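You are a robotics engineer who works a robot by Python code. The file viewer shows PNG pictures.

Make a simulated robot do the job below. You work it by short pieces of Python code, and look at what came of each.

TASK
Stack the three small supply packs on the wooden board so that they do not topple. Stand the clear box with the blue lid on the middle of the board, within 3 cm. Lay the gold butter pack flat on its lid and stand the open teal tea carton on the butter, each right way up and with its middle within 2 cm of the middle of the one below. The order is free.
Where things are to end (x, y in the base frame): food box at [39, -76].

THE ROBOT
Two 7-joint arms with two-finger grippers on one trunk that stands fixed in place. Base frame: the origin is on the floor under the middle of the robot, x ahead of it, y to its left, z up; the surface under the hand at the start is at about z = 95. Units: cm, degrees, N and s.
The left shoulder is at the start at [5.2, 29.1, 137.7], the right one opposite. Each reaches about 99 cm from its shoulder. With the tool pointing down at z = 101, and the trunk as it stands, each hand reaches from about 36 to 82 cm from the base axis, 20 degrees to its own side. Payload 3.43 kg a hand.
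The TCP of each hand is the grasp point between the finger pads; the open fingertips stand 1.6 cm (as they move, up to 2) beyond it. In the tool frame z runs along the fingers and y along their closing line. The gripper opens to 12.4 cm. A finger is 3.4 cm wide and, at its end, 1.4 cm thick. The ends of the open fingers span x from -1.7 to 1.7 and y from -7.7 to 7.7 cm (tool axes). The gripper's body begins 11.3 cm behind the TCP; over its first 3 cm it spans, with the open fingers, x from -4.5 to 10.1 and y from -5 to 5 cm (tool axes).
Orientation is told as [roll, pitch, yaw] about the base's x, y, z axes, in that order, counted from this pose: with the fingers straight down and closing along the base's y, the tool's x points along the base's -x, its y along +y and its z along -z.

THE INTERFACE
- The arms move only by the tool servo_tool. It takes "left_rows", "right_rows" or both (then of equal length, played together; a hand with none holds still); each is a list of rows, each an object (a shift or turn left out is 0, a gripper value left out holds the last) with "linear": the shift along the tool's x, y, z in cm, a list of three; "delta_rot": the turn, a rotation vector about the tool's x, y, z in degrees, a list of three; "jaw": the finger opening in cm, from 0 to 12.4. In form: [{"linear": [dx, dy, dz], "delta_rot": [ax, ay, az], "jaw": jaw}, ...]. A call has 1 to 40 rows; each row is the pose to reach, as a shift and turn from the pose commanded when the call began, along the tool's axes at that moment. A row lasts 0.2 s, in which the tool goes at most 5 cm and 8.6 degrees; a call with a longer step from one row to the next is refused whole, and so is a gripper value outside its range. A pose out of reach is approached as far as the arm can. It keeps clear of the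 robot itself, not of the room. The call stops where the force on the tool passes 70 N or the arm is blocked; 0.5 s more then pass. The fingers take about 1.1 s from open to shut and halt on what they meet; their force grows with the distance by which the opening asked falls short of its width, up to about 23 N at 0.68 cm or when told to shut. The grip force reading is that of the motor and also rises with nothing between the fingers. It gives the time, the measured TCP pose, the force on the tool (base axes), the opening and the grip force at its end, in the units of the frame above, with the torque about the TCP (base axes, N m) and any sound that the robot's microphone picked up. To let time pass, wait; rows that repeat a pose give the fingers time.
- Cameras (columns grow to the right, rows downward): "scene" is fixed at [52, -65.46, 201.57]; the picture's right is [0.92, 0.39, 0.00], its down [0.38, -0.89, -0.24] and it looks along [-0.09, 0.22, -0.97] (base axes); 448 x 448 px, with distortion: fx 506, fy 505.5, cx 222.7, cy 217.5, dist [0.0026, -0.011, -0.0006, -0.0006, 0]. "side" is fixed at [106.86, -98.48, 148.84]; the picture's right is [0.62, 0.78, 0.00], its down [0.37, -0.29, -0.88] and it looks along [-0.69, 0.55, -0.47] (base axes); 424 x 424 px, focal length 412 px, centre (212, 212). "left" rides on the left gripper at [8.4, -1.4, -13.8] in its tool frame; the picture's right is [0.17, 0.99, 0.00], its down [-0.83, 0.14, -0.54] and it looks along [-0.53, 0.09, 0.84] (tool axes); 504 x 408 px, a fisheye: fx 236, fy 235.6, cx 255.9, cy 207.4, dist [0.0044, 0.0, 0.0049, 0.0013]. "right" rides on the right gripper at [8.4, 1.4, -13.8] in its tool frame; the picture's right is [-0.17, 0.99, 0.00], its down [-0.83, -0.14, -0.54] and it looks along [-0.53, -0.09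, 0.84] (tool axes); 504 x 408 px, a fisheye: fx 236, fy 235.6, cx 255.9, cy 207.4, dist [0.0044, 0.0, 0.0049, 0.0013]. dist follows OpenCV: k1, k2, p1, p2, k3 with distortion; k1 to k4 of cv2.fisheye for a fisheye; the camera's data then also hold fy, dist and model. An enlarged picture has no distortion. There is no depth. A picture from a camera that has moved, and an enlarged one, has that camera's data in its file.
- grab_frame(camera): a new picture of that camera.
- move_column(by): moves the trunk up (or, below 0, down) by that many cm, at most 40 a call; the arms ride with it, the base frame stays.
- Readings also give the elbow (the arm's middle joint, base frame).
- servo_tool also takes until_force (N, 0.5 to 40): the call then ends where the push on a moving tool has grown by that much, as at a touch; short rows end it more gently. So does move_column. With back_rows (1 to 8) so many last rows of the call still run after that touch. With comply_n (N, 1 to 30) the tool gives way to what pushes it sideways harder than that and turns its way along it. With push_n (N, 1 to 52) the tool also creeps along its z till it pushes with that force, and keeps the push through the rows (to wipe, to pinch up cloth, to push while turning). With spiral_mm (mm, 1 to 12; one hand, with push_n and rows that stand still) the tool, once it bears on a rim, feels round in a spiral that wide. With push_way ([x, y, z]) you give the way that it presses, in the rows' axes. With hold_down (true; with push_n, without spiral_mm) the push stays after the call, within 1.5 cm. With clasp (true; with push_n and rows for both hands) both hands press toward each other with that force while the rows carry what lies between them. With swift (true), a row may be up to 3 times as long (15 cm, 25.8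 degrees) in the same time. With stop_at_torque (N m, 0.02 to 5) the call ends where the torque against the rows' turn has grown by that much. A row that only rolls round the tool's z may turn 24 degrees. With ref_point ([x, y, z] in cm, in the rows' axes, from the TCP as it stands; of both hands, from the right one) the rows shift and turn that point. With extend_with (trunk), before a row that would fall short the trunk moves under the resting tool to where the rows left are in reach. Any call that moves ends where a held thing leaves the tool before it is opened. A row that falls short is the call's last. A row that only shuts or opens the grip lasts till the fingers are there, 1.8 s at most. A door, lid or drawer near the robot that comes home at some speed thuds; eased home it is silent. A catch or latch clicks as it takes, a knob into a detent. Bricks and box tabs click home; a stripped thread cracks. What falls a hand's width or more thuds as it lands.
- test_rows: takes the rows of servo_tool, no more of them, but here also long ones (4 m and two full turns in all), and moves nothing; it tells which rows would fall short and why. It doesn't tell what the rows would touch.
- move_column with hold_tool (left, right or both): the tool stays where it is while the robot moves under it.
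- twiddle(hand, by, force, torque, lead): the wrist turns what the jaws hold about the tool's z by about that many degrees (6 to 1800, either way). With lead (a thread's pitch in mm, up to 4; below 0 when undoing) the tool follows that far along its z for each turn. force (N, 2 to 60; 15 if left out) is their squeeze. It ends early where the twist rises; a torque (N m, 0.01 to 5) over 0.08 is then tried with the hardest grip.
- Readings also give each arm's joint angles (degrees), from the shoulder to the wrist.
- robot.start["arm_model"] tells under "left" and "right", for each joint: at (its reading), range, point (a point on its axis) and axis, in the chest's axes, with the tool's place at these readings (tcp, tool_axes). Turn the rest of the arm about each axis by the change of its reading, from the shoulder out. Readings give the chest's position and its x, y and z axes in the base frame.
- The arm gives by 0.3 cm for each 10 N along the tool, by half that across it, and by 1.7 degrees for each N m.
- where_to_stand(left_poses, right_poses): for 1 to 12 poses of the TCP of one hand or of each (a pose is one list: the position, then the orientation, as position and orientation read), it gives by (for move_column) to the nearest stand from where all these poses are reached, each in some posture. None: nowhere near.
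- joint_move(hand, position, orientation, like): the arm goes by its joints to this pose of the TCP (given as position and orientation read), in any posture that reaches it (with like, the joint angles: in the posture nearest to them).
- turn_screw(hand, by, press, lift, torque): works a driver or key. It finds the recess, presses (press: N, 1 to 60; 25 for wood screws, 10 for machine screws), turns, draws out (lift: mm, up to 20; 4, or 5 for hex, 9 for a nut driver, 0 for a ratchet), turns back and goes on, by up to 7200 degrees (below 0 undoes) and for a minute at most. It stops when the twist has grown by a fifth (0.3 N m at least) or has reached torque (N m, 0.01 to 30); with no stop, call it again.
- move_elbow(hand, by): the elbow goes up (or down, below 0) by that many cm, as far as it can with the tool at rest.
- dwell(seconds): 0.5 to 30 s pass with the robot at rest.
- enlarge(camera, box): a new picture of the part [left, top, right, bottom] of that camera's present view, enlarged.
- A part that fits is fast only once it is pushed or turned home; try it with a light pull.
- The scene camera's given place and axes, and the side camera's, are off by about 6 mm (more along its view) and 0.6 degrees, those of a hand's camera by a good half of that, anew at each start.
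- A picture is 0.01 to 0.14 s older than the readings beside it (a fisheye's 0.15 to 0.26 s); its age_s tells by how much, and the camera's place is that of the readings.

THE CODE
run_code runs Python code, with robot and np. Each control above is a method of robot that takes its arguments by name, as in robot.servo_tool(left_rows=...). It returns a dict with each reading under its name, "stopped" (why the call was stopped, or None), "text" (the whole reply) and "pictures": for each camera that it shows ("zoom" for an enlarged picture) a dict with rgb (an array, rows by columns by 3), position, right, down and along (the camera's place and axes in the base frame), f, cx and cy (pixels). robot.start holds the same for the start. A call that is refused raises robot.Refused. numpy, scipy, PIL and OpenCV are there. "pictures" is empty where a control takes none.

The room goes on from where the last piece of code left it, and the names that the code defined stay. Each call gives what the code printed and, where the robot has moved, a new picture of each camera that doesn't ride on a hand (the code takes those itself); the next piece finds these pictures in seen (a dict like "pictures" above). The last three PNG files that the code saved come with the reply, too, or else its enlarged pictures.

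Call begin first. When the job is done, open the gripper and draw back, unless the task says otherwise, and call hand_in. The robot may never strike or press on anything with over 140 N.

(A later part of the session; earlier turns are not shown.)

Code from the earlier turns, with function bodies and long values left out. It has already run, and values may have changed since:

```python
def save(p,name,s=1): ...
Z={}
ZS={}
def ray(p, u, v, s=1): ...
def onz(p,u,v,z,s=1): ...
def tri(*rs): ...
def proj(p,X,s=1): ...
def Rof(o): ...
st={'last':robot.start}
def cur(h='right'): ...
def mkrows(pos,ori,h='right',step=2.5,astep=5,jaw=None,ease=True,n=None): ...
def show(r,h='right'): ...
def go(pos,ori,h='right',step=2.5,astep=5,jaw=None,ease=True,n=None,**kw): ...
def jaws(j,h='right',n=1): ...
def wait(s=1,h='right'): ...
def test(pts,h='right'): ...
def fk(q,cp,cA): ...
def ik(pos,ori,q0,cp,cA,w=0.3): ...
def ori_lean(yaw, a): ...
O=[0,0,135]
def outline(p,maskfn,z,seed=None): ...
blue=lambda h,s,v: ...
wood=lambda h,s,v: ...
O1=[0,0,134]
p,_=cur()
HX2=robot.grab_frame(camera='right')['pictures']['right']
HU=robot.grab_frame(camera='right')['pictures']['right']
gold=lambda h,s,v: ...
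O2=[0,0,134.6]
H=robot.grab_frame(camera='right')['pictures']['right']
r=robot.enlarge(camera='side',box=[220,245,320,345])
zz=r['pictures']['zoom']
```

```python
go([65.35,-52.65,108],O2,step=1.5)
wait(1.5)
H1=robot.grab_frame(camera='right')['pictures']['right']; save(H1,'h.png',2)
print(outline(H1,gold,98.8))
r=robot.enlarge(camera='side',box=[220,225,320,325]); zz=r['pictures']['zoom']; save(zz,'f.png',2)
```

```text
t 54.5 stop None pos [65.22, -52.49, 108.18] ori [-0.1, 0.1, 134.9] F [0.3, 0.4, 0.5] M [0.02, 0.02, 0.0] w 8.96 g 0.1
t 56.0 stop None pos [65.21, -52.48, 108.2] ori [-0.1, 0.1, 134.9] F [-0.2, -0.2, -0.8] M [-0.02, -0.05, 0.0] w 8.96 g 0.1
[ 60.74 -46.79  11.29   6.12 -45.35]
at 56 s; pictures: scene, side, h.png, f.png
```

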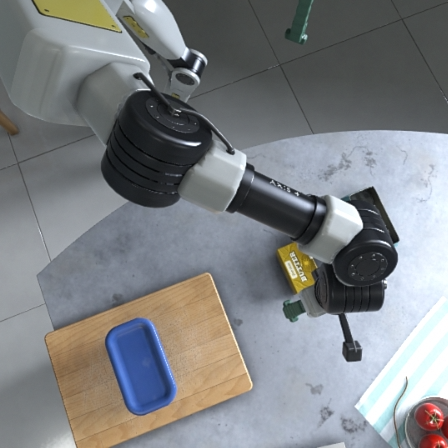

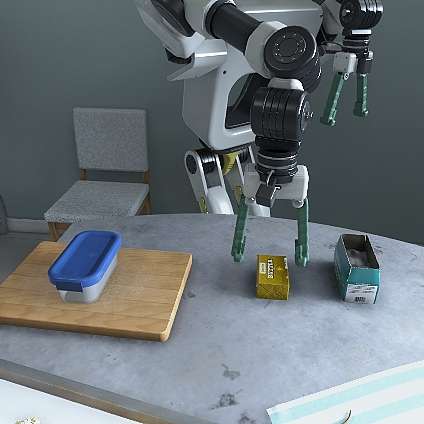

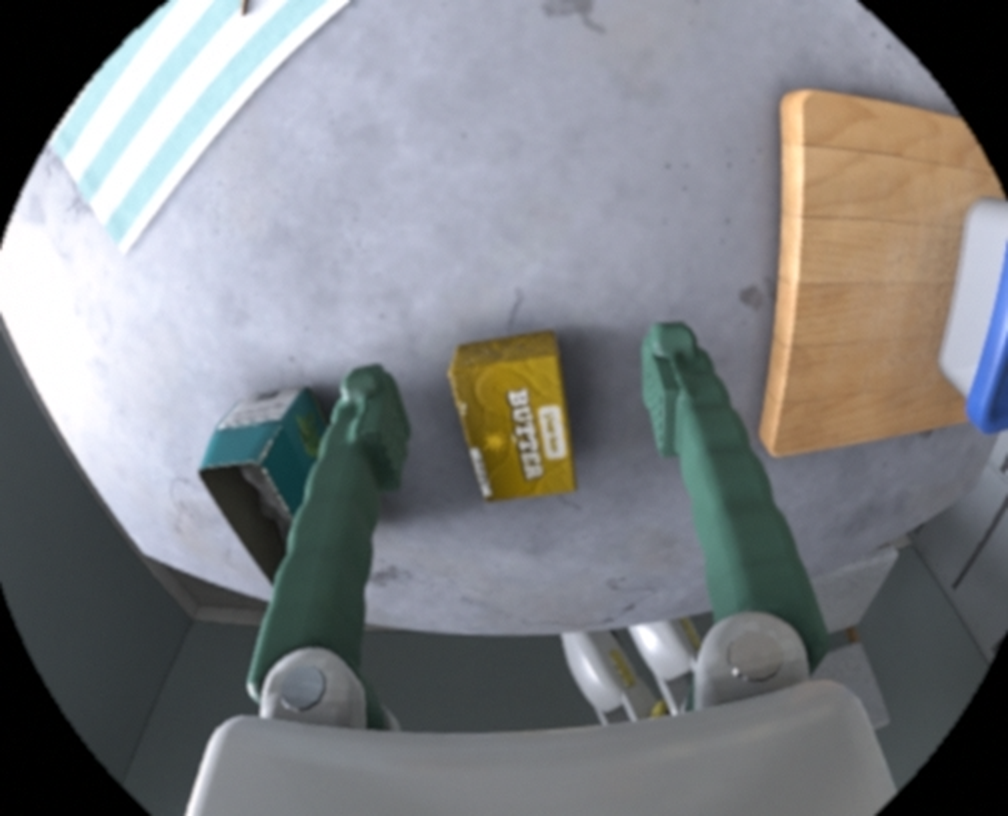

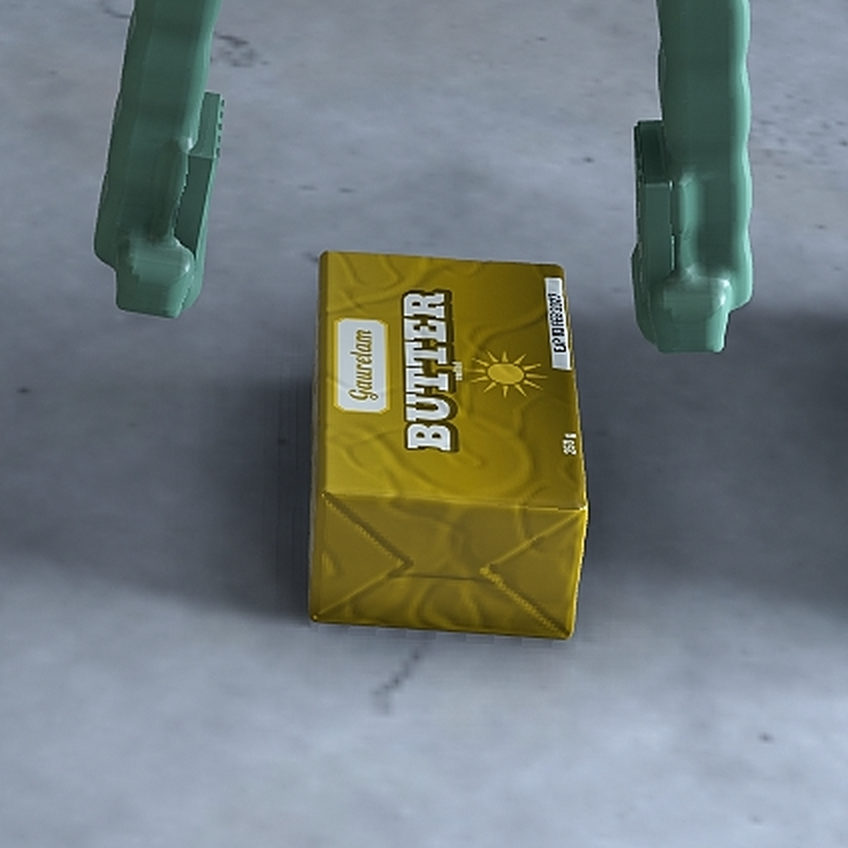

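```python
C=np.array([onz(H1,u,v,98.8,2) for u,v in [(448,374),(558,357),(576,490),(488,502)]]); print(C,C.mean(0))
C0=np.array([onz(HU,u,v,98.8,2) for u,v in [(435,230),(564,207),(586,392),(475,407)]]); print(C0,C0.mean(0))
C=np.array([onz(zz,u,v,98.75,2) for u,v in [(322,251),(565,266),(586,506),(318,492)]]); print(C,C.mean(0))
C=np.array([onz(Z['but'],u,v,98.75,2) for u,v in [(279,174),(588,198),(605,538),(261,512)]]); print(C,C.mean(0))
test([([60.2,-46.2,107],O2),([60.2,-46.2,98],O2),([60.2,-46.2,110],O2),([39,-76,111],O),([39,-76,105],O),([39,-76,118],O)])
```

```text
[[ 65.9  -47.41  98.8 ]
 [ 61.53 -51.8   98.8 ]
 [ 54.54 -44.9   98.8 ]
 [ 58.7  -40.64  98.8 ]] [ 60.17 -46.19  98.8 ]
[[ 71.13 -54.09  98.8 ]
 [ 66.86 -58.44  98.8 ]
 [ 59.8  -51.34  98.8 ]
 [ 64.19 -47.01  98.8 ]] [ 65.5  -52.72  98.8 ]
[[ 54.51 -44.14  98.75]
 [ 58.85 -39.78  98.75]
 [ 65.84 -46.72  98.75]
 [ 61.64 -51.17  98.75]] [ 60.21 -45.45  98.75]
[[ 59.78 -50.63  98.75]
 [ 64.17 -46.37  98.75]
 [ 71.11 -53.43  98.75]
 [ 66.82 -57.75  98.75]] [ 65.47 -52.05  98.75]
every row is in reach
at 56 s; pictures: scene, side
```

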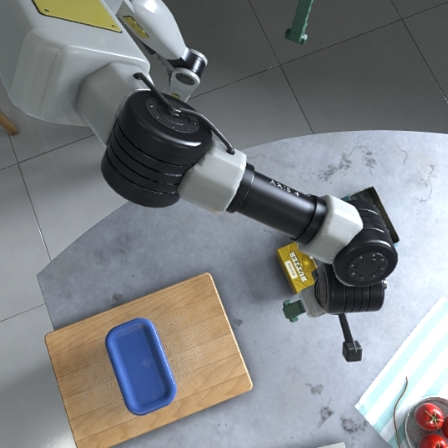

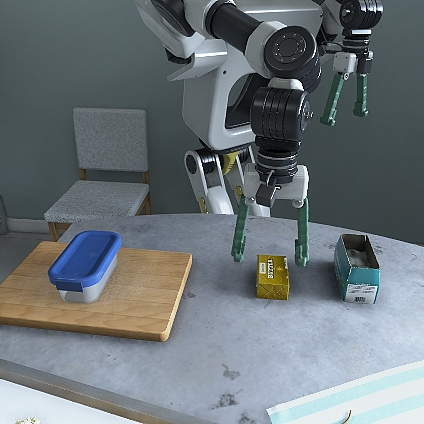

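```python
go([60.35,-46.05,104],O2,step=1.5)
H=robot.grab_frame(camera='right')['pictures']['right']; b=outline(H,gold,98.8); print(b)
if np.hypot(b[0]-60.35,b[1]+46.05)<1.5:
    go([60.35,-46.05,98.1],O2,step=0.8,until_force=5)
H=robot.grab_frame(camera='right')['pictures']['right']; save(H,'h.png',2)
r=robot.enlarge(camera='side',box=[220,225,320,325]); zz=r['pictures']['zoom']; save(zz,'f.png',2)
```

```text
t 58.4 stop None pos [60.35, -46.38, 104.02] ori [-0.1, 0.1, 134.8] F [0.5, -1.3, 0.2] M [-0.03, 0.02, 0.01] w 8.96 g 0.1
[ 60.21 -46.15  10.13   6.17 -45.  ]
t 61.5 stop None pos [60.32, -45.8, 98.14] ori [-0.1, 0.2, 134.4] F [-0.3, 1.0, 0.2] M [0.01, 0.0, 0.01] w 8.96 g 0.2
at 61 s; pictures: scene, side, h.png, f.png
```

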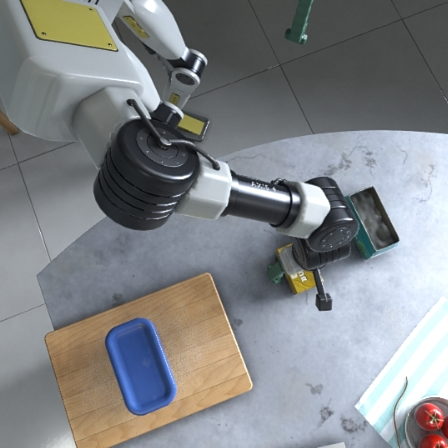

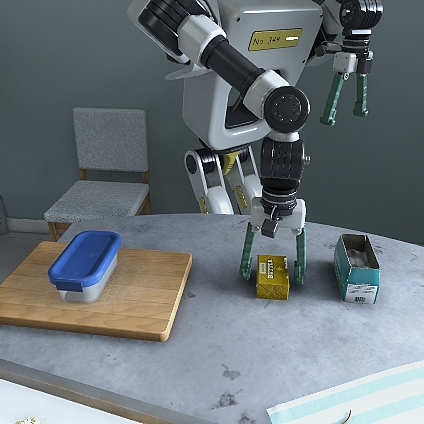

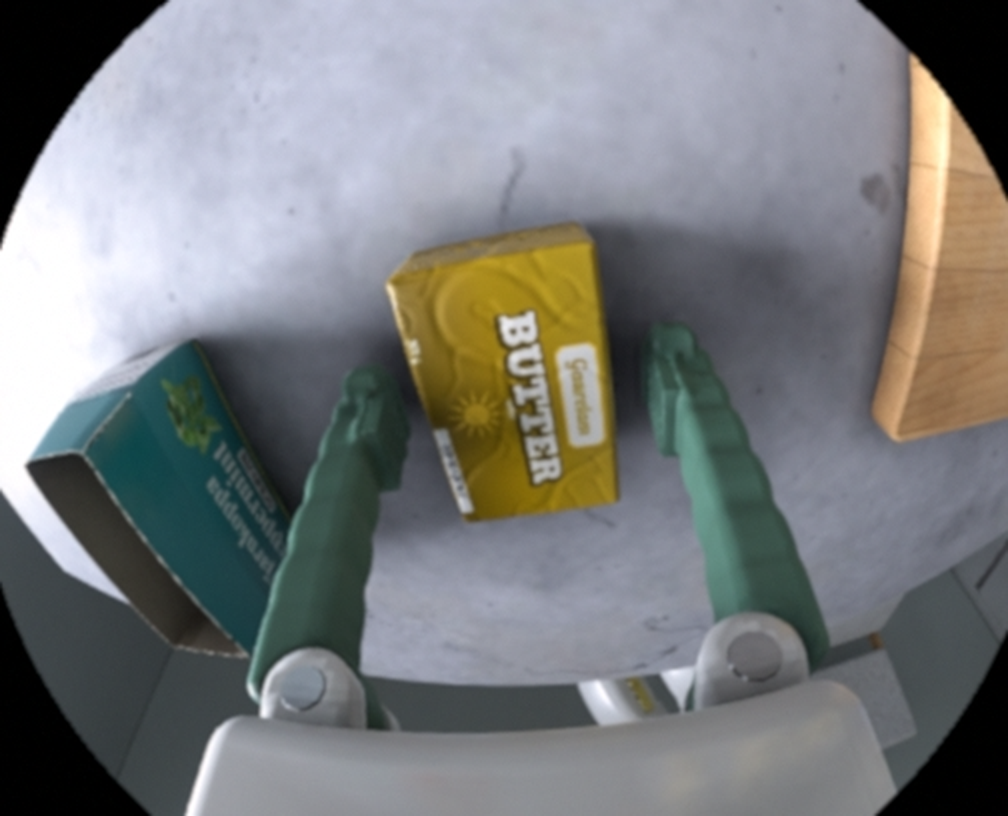

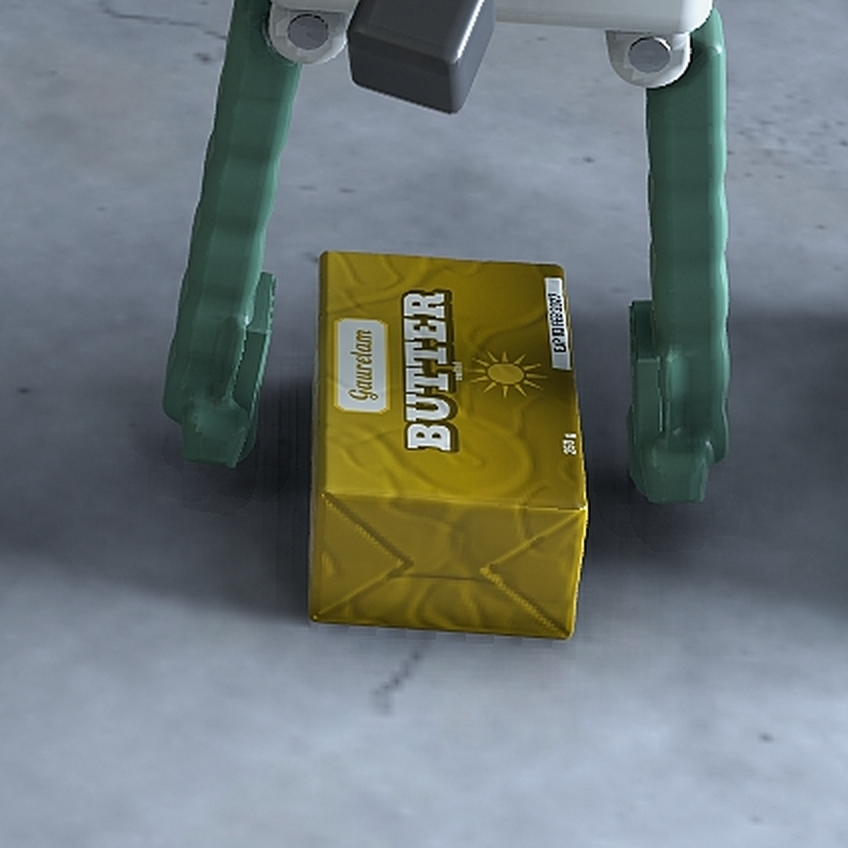

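```python
r=robot.servo_tool(right_rows=[{'jaw':j} for j in (8.2,7.4,6.8,6.3,6.3,6.3)]); st['last']=r; show(r)
w=r['right_width']
if r['right_grip_force']<3:
    r=jaws(5.8,n=3)
```

```text
t 63.2 stop None pos [60.28, -45.8, 98.13] ori [-0.1, 0.2, 134.3] F [-0.3, 0.0, -0.1] M [-0.01, -0.02, 0.02] w 6.26 g 0.1
t 64.2 stop None pos [60.28, -45.8, 98.13] ori [-0.1, 0.1, 134.3] F [0.6, 1.0, 0.1] M [0.0, 0.02, 0.0] w 6.26 g 12.0
at 64 s; pictures: scene, side
```

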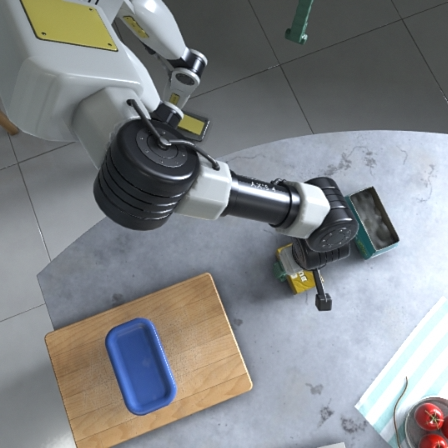

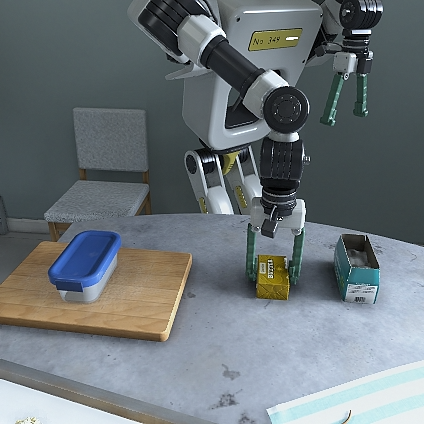

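```python
HG=robot.grab_frame(camera='right')['pictures']['right']
go([60.3,-45.9,101],O2,step=0.7)
wait(1)
H=robot.grab_frame(camera='right')['pictures']['right']; save(H,'h.png',2)
r=robot.enlarge(camera='side',box=[220,215,320,315]); zz=r['pictures']['zoom']; save(zz,'f.png',2)
```

```text
t 65.9 stop None pos [60.34, -45.94, 100.95] ori [0.1, 0.0, 134.9] F [-0.3, -0.2, -2.2] M [0.06, -0.03, 0.02] w 6.26 g 12.0
t 66.9 stop None pos [60.31, -45.94, 100.93] ori [0.2, -0.1, 134.9] F [-0.1, 0.0, -3.1] M [0.0, 0.03, -0.01] w 6.26 g 11.1
at 67 s; pictures: scene, side, h.png, f.png
```

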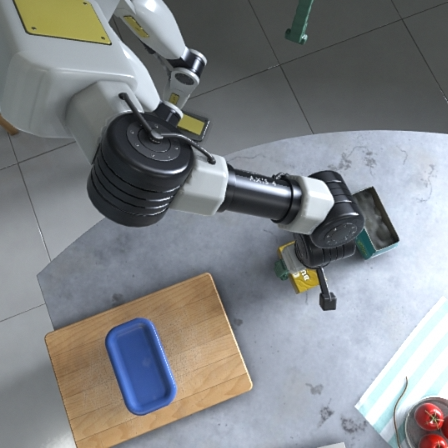

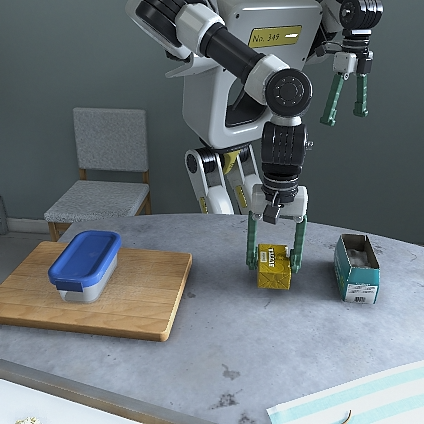

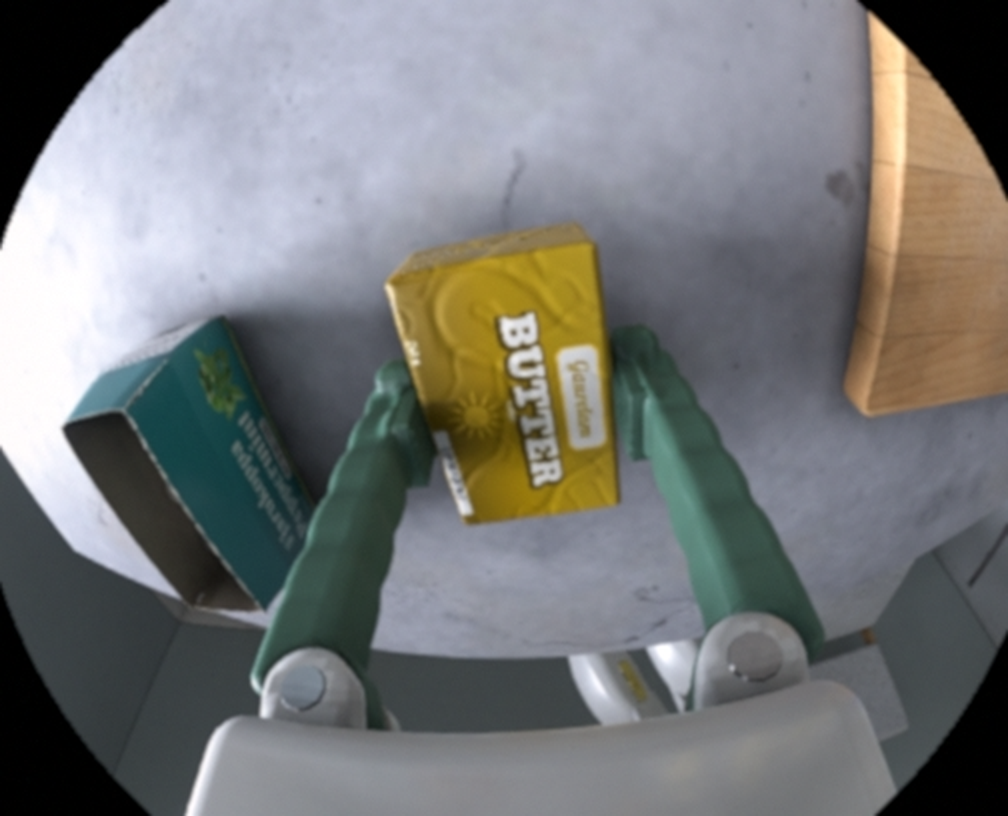

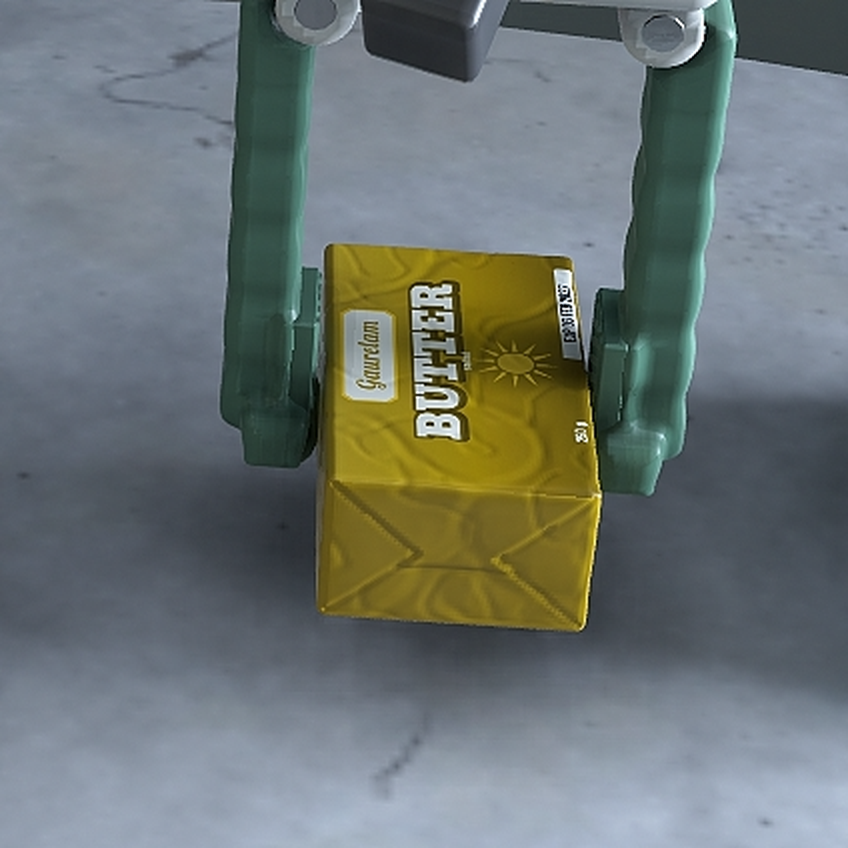

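```python
O3=[0,0,133]
go([59,-48,111.5],O2,step=1.8)
go([39.07,-76.03,111.5],O3,step=2)
go([39.07,-76.03,109],O3,step=1)
H=robot.grab_frame(camera='right')['pictures']['right']; save(H,'h.png',2)
p,_=cur()
print('lid',outline(H,blue,104.1))
print('butter',np.array([onz(H,u,v,p[2]+0.65,2) for u,v in [(387,288),(596,242),(621,504),(466,524)]]).mean(0))
r=robot.enlarge(camera='side',box=[30,190,145,305]); zz=r['pictures']['zoom']; save(zz,'f.png',2)
```

```text
t 69.2 stop None pos [59.03, -47.92, 111.5] ori [0.1, 0.0, 134.5] F [0.1, 0.1, -1.9] M [-0.02, 0.0, -0.01] w 6.26 g 11.5
t 75.0 stop None pos [39.06, -76.27, 111.34] ori [0.1, 0.0, 133.0] F [-0.2, 1.1, -2.6] M [-0.02, 0.02, 0.0] w 6.26 g 11.4
t 76.3 stop None pos [38.98, -75.94, 109.02] ori [-0.3, 0.1, 133.0] F [0.5, 0.0, -2.8] M [-0.01, 0.0, -0.01] w 6.26 g 11.5
lid [ 41.91 -80.78  11.35   6.87  15.53]
butter [ 38.97 -76.11 109.67]
at 76 s; pictures: scene, side, h.png, f.png
```

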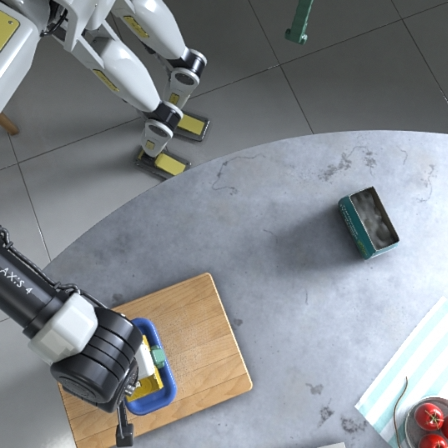

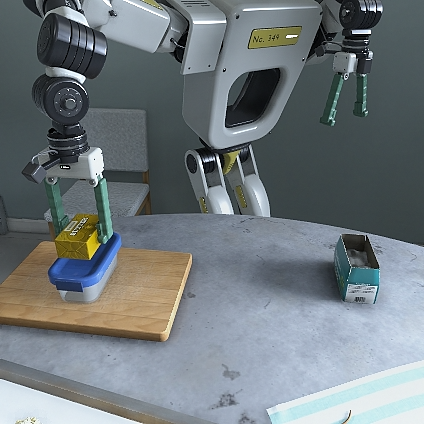

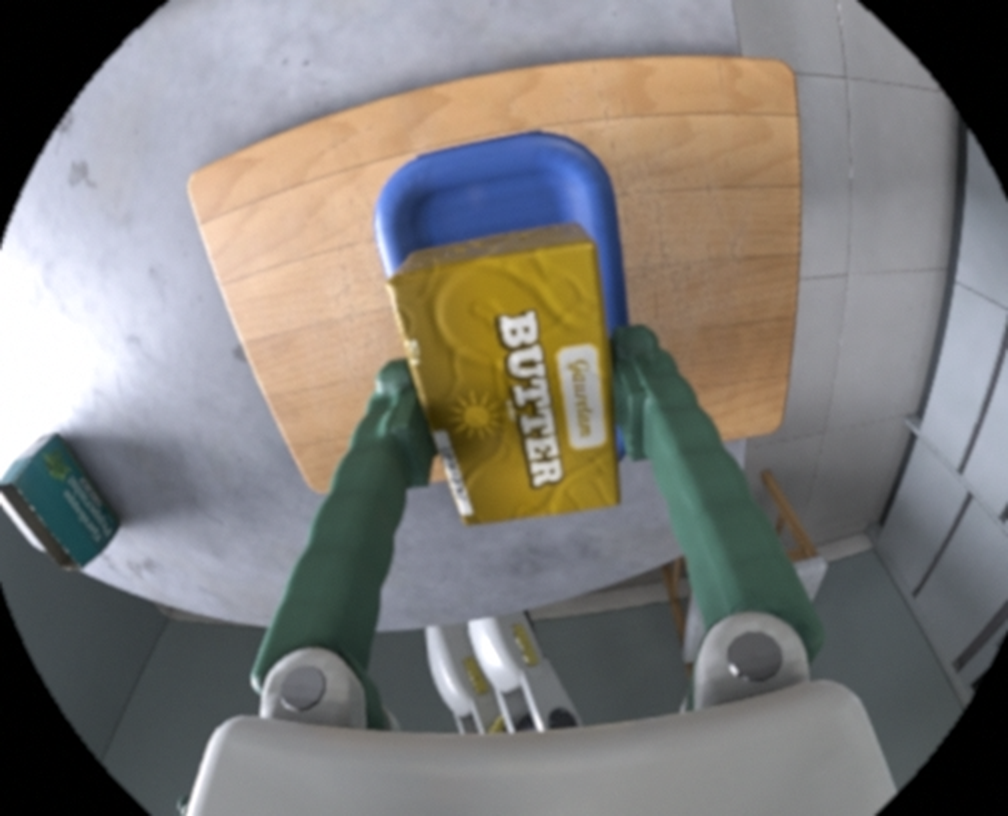

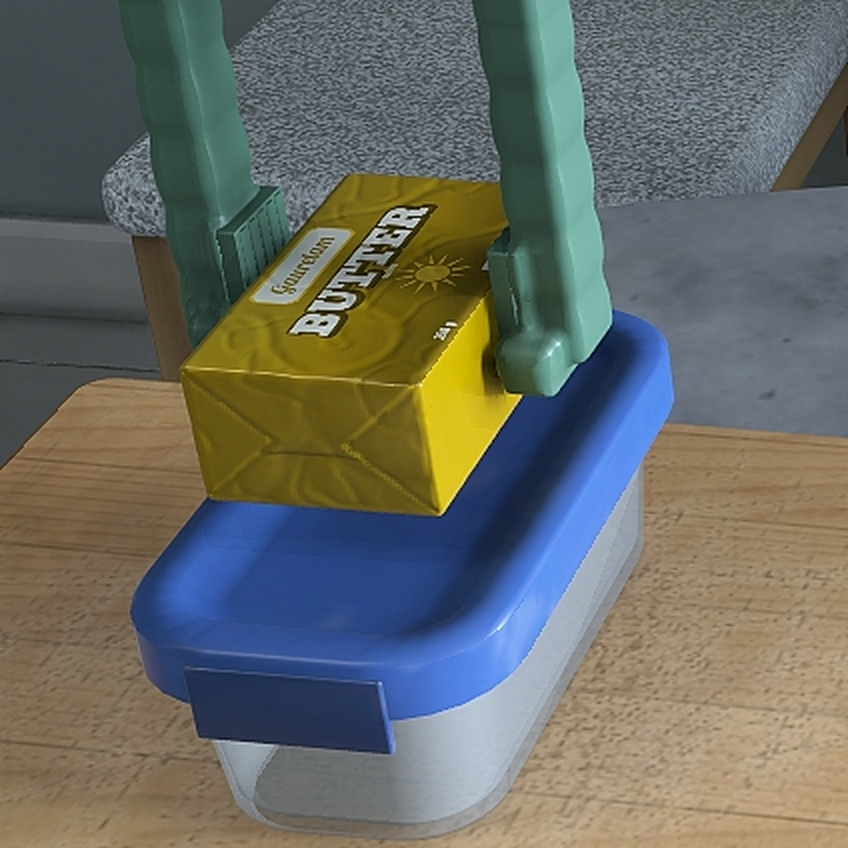

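```python
go([39.03,-76.08,106],O3,step=0.12,ease=False,until_force=4)
wait(0.8)
H=robot.grab_frame(camera='right')['pictures']['right']; save(H,'h.png',2)
r=robot.enlarge(camera='side',box=[30,190,145,305]); zz=r['pictures']['zoom']; save(zz,'f.png',2)
```

```text
t 81.6 stop stopped in row 24 (right hand): the force on the tool changed by as much as was asked; the commanded pose now lies on the row's line, as far along as the tool got pos [39.29, -75.84, 106.67] ori [0.1, -0.1, 133.0] F [0.1, -0.7, -2.2] M [0.02, -0.05, 0.0] w 6.26 g 10.9
t 82.4 stop None pos [39.29, -75.85, 106.67] ori [0.1, -0.1, 133.0] F [-0.1, -0.2, -2.3] M [0.0, 0.01, 0.04] w 6.26 g 11.5
at 82 s; pictures: scene, side, h.png, f.png
```

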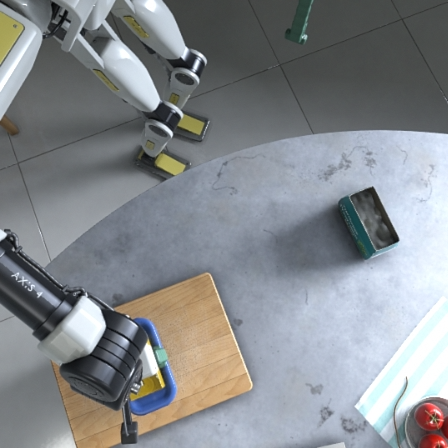

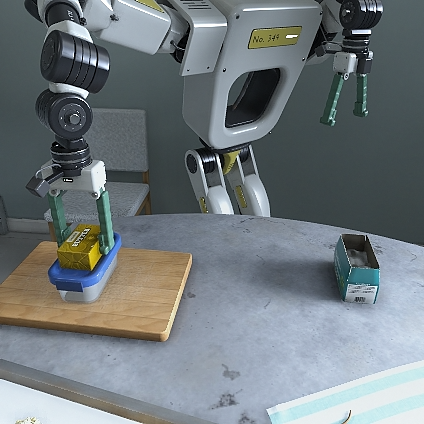

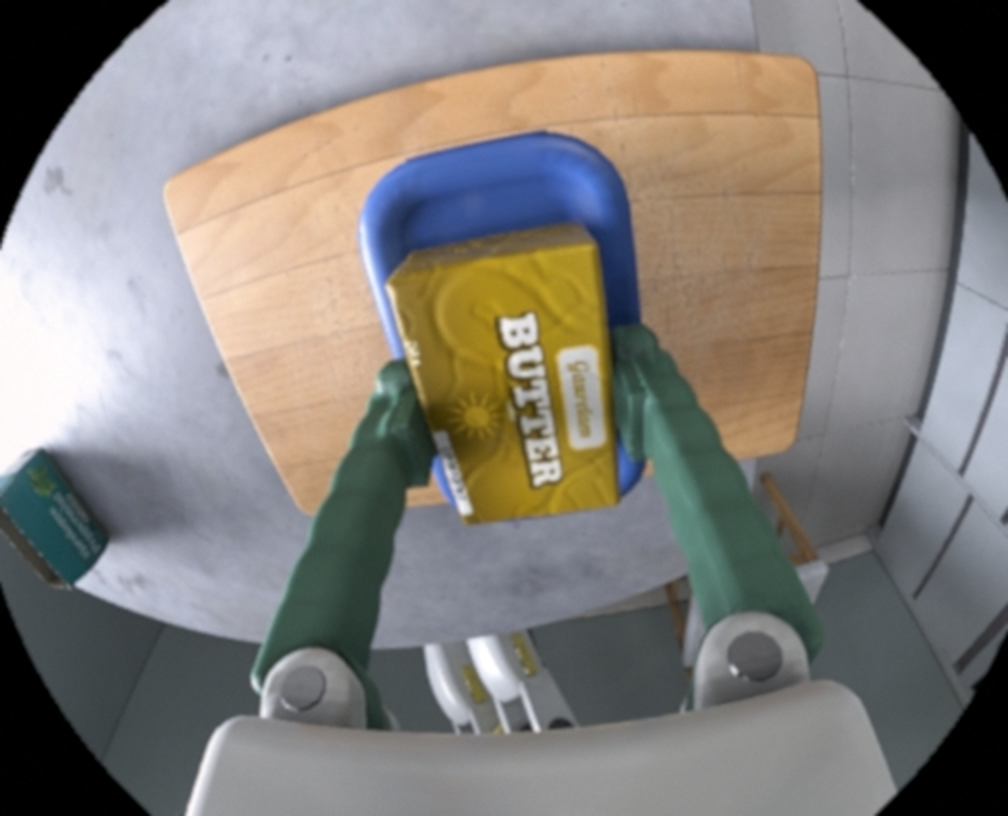

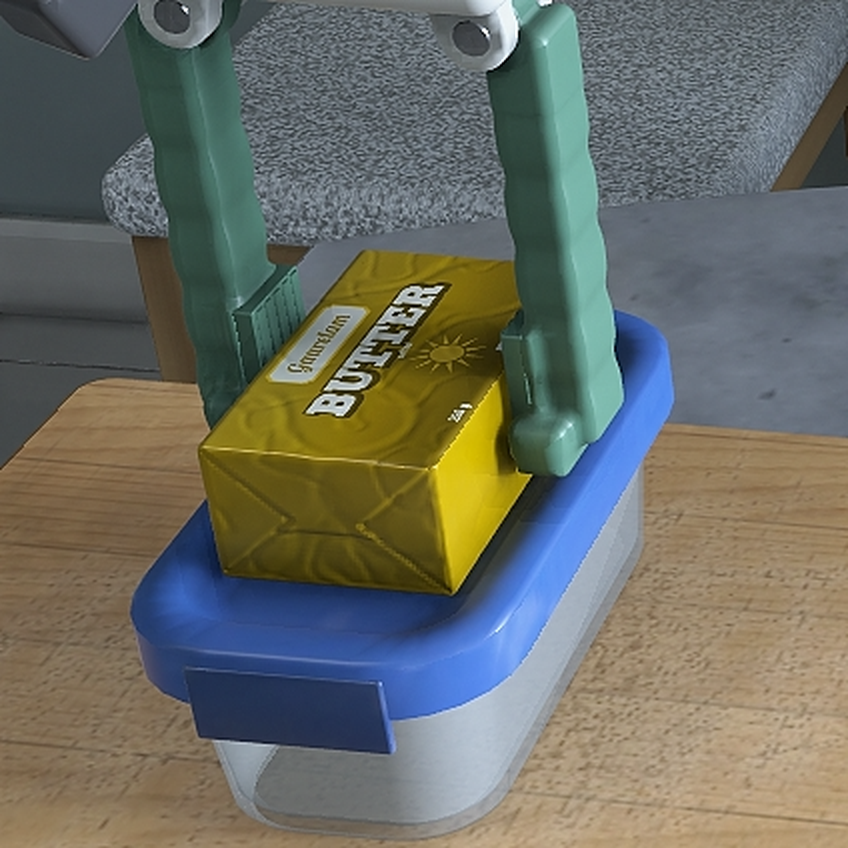

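```python
def nudge(d,h='right',n=3):
    p,R=cur(h); dl=R.T@np.array(d,float)
    rows=[{'linear':[float(x) for x in dl*min(1,(i+1)/n)]} for i in range(n+3)]
    r=robot.servo_tool(**{h+'_rows':rows}); st['last']=r; show(r,h); return r
nudge([-0.2,-0.2,0])
for i in range(5):
    r=nudge([0,0,-0.08],n=2)
    if r['right_contact_force'][2]>-0.4: break
wait(0.8)
r=robot.enlarge(camera='side',box=[30,190,145,305]); zz=r['pictures']['zoom']; save(zz,'f.png',2)
```

```text
t 83.6 stop None pos [38.94, -76.15, 106.65] ori [0.0, 0.0, 133.0] F [1.0, 1.3, -0.7] M [0.06, -0.1, -0.02] w 6.26 g 10.9
t 84.7 stop None pos [38.87, -76.18, 106.73] ori [-0.1, 0.0, 133.0] F [0.1, 1.1, 2.7] M [0.03, -0.13, 0.04] w 6.26 g 11.6
t 85.5 stop None pos [38.87, -76.18, 106.73] ori [-0.1, 0.0, 133.0] F [-0.9, -0.4, 2.6] M [0.08, -0.15, 0.01] w 6.26 g 11.5
at 86 s; pictures: scene, side, f.png
```

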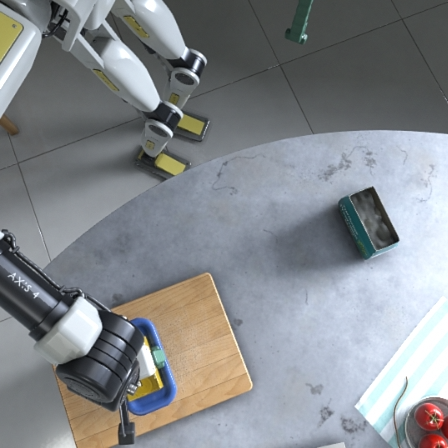

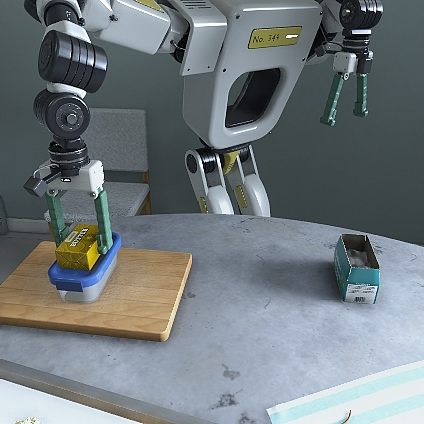

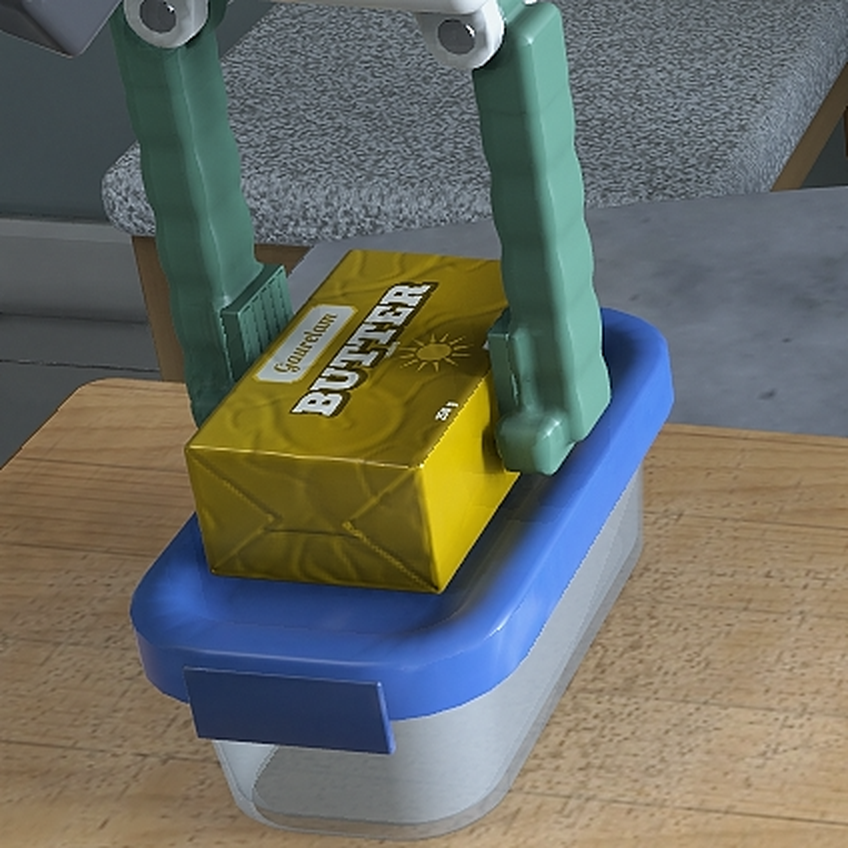

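```python
r=robot.servo_tool(right_rows=[{'jaw':j} for j in (6.3,6.7,7.2,7.8,8.5,9,9)]); st['last']=r; show(r)
p,_=cur()
go([p[0],p[1],116],O3,step=1.8)
HS=robot.grab_frame(camera='right')['pictures']['right']; save(HS,'h.png',2)
print('lid',outline(HS,blue,104.1)); print('butter',outline(HS,gold,107.4))
r=robot.enlarge(camera='side',box=[30,190,145,305]); zz=r['pictures']['zoom']; save(zz,'f.png',2)
```

```text
t 88.3 stop None pos [38.88, -76.19, 106.75] ori [-0.1, 0.0, 132.9] F [0.0, 0.3, 0.0] M [0.01, -0.02, 0.03] w 8.96 g 0.2
t 90.6 stop None pos [38.85, -76.25, 115.6] ori [0.3, 0.1, 133.0] F [0.9, -0.4, -0.6] M [-0.04, -0.02, -0.02] w 8.96 g 0.1
lid [ 38.93 -76.46  16.71   9.38 -46.23]
butter [ 38.86 -76.87   9.93   5.87 -46.18]
at 91 s; pictures: scene, side, h.png, f.png
```

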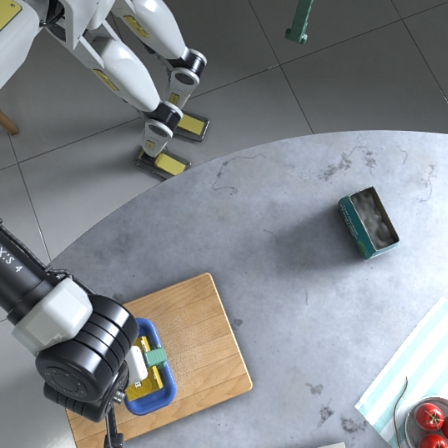

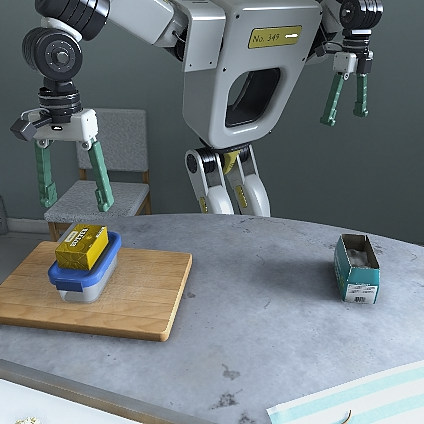

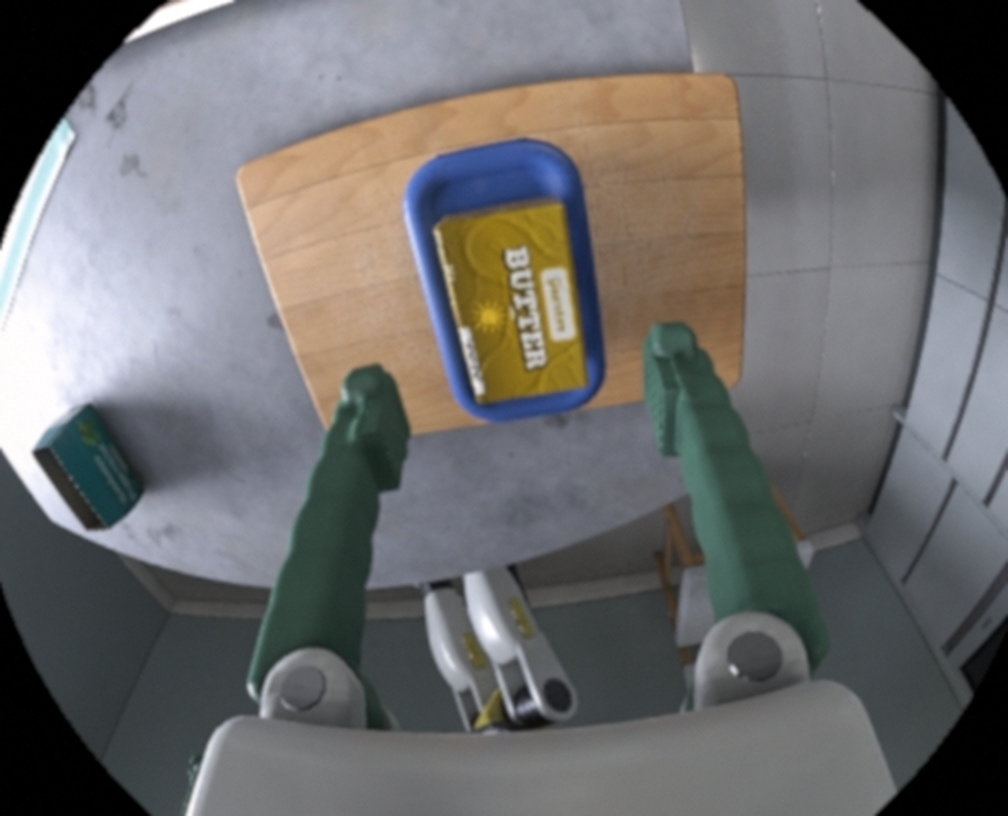

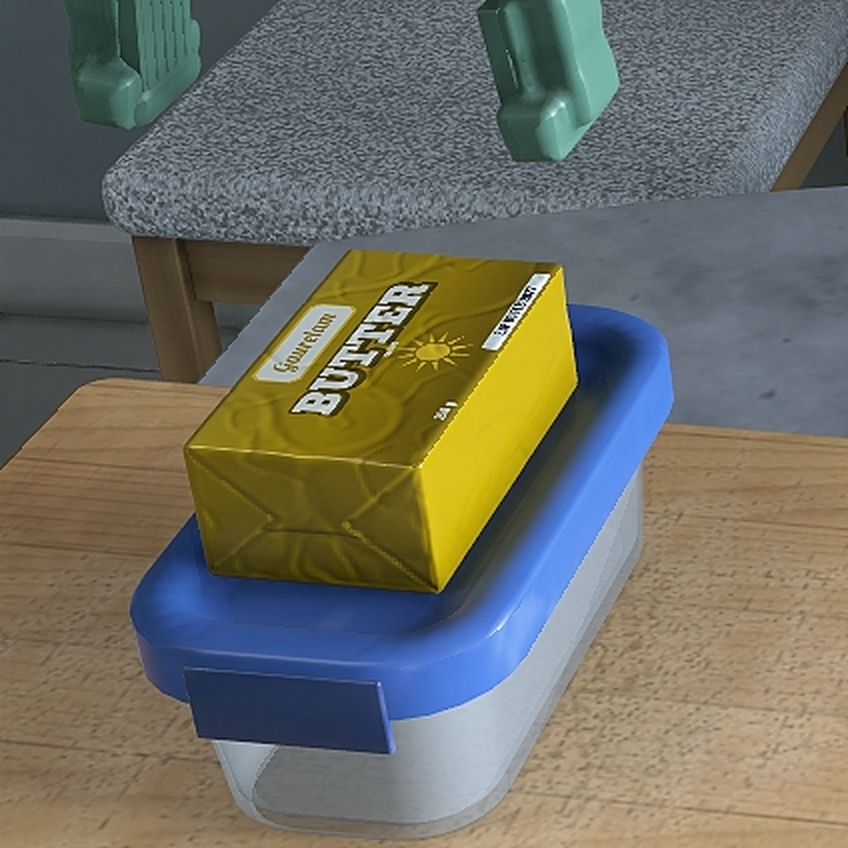

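```python
go([50,-52,116],O,step=2.5,jaw=10)
r=robot.move_column(by=6); st['last']=r; show(r); print(r['text'])
cp2=np.array(r['chest position']);cA2=r['chest axes'];qa=np.array(r['right_joint angles'])
for p in [[66,-36,119],[70.4,-31.8,112],[70.4,-31.8,98],[55,-55,114],[45,-68,114],[39,-76,114],[39,-76,112.5],[39,-76,110.5]]:
    q,e,m,el=ik(np.array(p),O,np.array([130,30,-115,80,-60,25,0.]),cp2,cA2); print(p,q.round(0),round(e,2),round(m,1),el)
qb=ik(np.array([66,-36,119]),O,np.array([130,30,-115,80,-60,25,0.]),cp2,cA2)[0]
for t in np.linspace(0,1,9):
    p,R,pts=fk(qa+(qb-qa)*t,cp2,cA2); print(round(t,2),p,R[:,2],pts[3])
```

```text
t 94.2 stop None pos [50.1, -51.9, 116.26] ori [-0.1, -0.3, 135.1] F [-0.5, 0.3, -0.5] M [-0.03, -0.01, 0.04] w 9.96 g 0.1
t 95.5 stop None pos [50.14, -51.9, 122.17] ori [0.0, -0.3, 135.1] F [-0.6, -0.7, 0.1] M [-0.02, 0.03, -0.01] w 9.96 g 0.0
time: 95.5
left_position: [43.41, -3.7, 125.73]
left_orientation: [0.2, 0.1, 0.1]
left_contact_force: [0.1, -0.4, 1.3]
left_moment: [-0.02, 0.0, 0.0]
left_width: 12.43
left_grip_force: 0.0
left_joint angles: [134.9, -5.0, -111.2, 91.9, -64.1, 34.9, -171.7]
left_elbow: [32.74, 22.56, 165.17]
right_position: [50.14, -51.9, 122.17]
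right_orientation: [0.0, -0.3, 135.1]
right_contact_force: [-0.6, -0.7, 0.1]
right_moment: [-0.02, 0.03, -0.01]
right_width: 9.96
right_grip_force: 0.0
right_joint angles: [-29.3, 141.0, 14.1, 93.3, -50.7, 35.8, -4.3]
right_elbow: [22.72, -52.54, 165.73]
trunk travel left (down, up): [-58.2, 0.9]
chest position: [-0.46, -0.13, 143.93]
chest axes: [[0.9873, 0.0001, -0.1589], [-0.0001, 1.0, 0.0003], [0.1589, -0.0002, 0.9873]]
[66, -36, 119] [ 120.   18. -134.   53.  -72.   38.  -12.] 0.02 12.4 [ 37.11 -39.26 154.72]
[70.4, -31.8, 112] [ 108.    5. -146.   30.  -63.   51.  -11.] 0.07 0.7 [ 39.98 -30.58 146.68]
[70.4, -31.8, 98] [  92.    3. -147.   20.  -53.   48.   -7.] 2.34 0.0 [ 39.45 -29.31 136.39]
[55, -55, 114] [ 122.   49. -129.   72.  -73.   21.  -24.] 0.01 10.6 [ 27.32 -56.63 152.23]
[45, -68, 114] [ 129.   67. -132.   74.  -79.   15.  -41.] 0.02 4.6 [ 17.55 -63.7  150.36]
[39, -76, 114] [ 132.   75. -133.   67.  -84.   12.  -56.] 0.03 0.2 [ 13.1  -65.72 148.61]
[39, -76, 112.5] [ 129.   75. -130.   67.  -82.   11.  -55.] 0.02 1.6 [ 13.14 -65.81 147.81]
[39, -76, 110.5] [ 123.   76. -126.   67.  -80.   10.  -55.] 0.02 3.6 [ 13.25 -65.88 146.79]
0.0 [ 50.18 -52.06 122.07] [-0.01  0.   -1.  ] [ 22.86 -52.84 165.47]
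0.12 [ 43.15 -67.62 123.99] [ 0.12  0.07 -0.99] [ 12.06 -60.63 163.44]
0.25 [ 35.59 -73.41 117.03] [ 0.2   0.22 -0.96] [  4.72 -65.74 155.75]
0.38 [ 33.49 -69.4  106.26] [ 0.22  0.42 -0.88] [  3.43 -67.75 145.53]
0.5 [ 37.1  -58.88  97.99] [ 0.16  0.6  -0.78] [  8.47 -66.6  136.8 ]
0.62 [ 43.33 -46.9   95.21] [ 0.01  0.68 -0.73] [ 17.78 -62.58 132.91]
0.75 [ 50.11 -38.06  97.57] [-0.13  0.6  -0.79] [ 27.85 -56.24 135.37]
0.88 [ 57.73 -34.7  104.8 ] [-0.16  0.36 -0.92] [ 35.13 -48.24 143.46]
1.0 [ 66. -36. 119.] [ 0. -0. -1.] [ 37.11 -39.26 154.72]
at 96 s; pictures: scene, side
```

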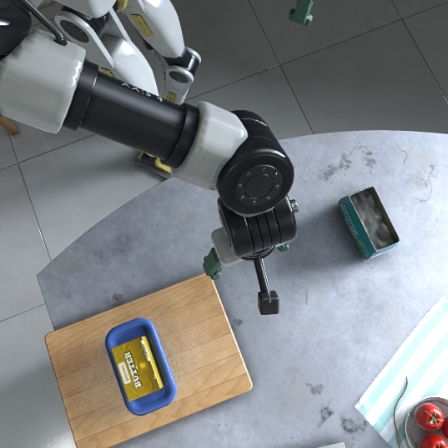

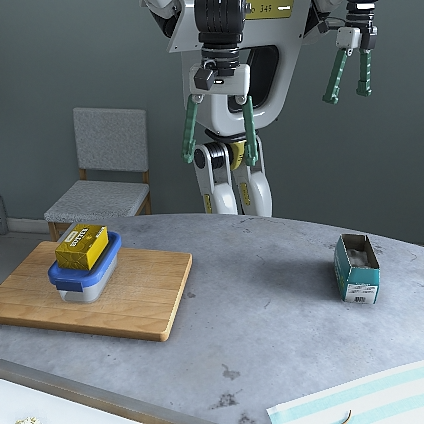

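```python
try:
    r=robot.joint_move(hand='right',position=[65,-37,121],orientation=O,like=[float(x) for x in qb]); st['last']=r; show(r); print(r['text'])
except robot.Refused as e:
    print('refused',e)
```

```text
t 104.9 stop None pos [64.92, -37.03, 121.09] ori [0.0, 0.0, 135.1] F [0.0, -0.7, -1.0] M [0.01, 0.02, 0.02] w 9.96 g 0.0
time: 104.9
left_position: [43.21, -3.66, 125.94]
left_orientation: [0.1, -0.1, 0.1]
left_contact_force: [0.6, -0.7, 0.2]
left_moment: [0.0, 0.02, 0.03]
left_width: 12.43
left_grip_force: 0.1
left_joint angles: [134.6, -5.2, -111.4, 91.8, -63.9, 34.8, -171.7]
left_elbow: [32.6, 23.05, 165.14]
right_position: [64.92, -37.03, 121.09]
right_orientation: [0.0, 0.0, 135.1]
right_contact_force: [0.0, -0.7, -1.0]
right_moment: [0.01, 0.02, 0.02]
right_width: 9.96
right_grip_force: 0.0
right_joint angles: [121.1, 20.2, -132.6, 53.2, -74.7, 37.1, -15.0]
right_elbow: [35.98, -40.25, 155.73]
trunk travel left (down, up): [-58.2, 0.9]
chest position: [-0.99, 0.01, 144.08]
chest axes: [[0.9883, 0.0, -0.1524], [0.0, 1.0, 0.0], [0.1524, 0.0, 0.9883]]
at 105 s; pictures: scene, side
```

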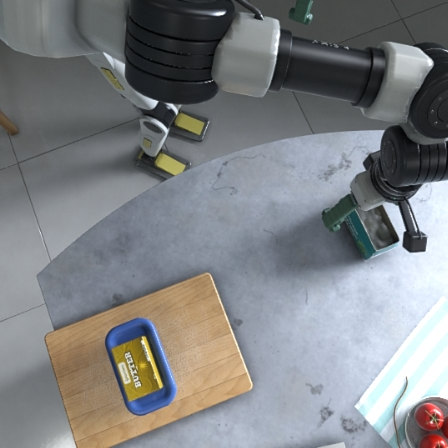

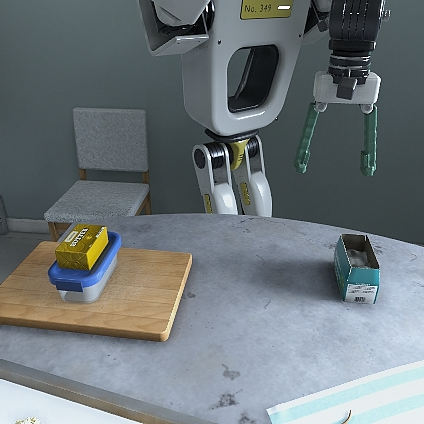

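```python
for a in (0,8):
    o=ori_lean(135,a); o2=ori_lean(133.5,a)
    print('lean',a)
    test([([70.3,-31.8,112],o),([70.3,-31.8,97.6],o),([70.3,-31.8,104],o),([58,-50,113],o),([39,-76.3,113],o2),([39,-76.3,109.8],o2),([39,-76.3,114],o2),([39,-76.3,119],o2)])
```

```text
lean 0
right hand would fall short: row 2, 3, 8 (row 2: joint 3 at its end (1 is at the shoulder); short by 10.8 cm and 0.0 degrees; another posture of the arm reaches the last pose; with extend_with the robot looks for a place from which the rows are in reach)
lean 8
right hand would fall short: row 8 (row 8: joint 3, 5 at its end (1 is at the shoulder); short by 0.8 cm and 0.0 degrees; another posture of the arm reaches the last pose; with extend_with the robot looks for a place from which the rows are in reach)
at 105 s; pictures: scene, side
```

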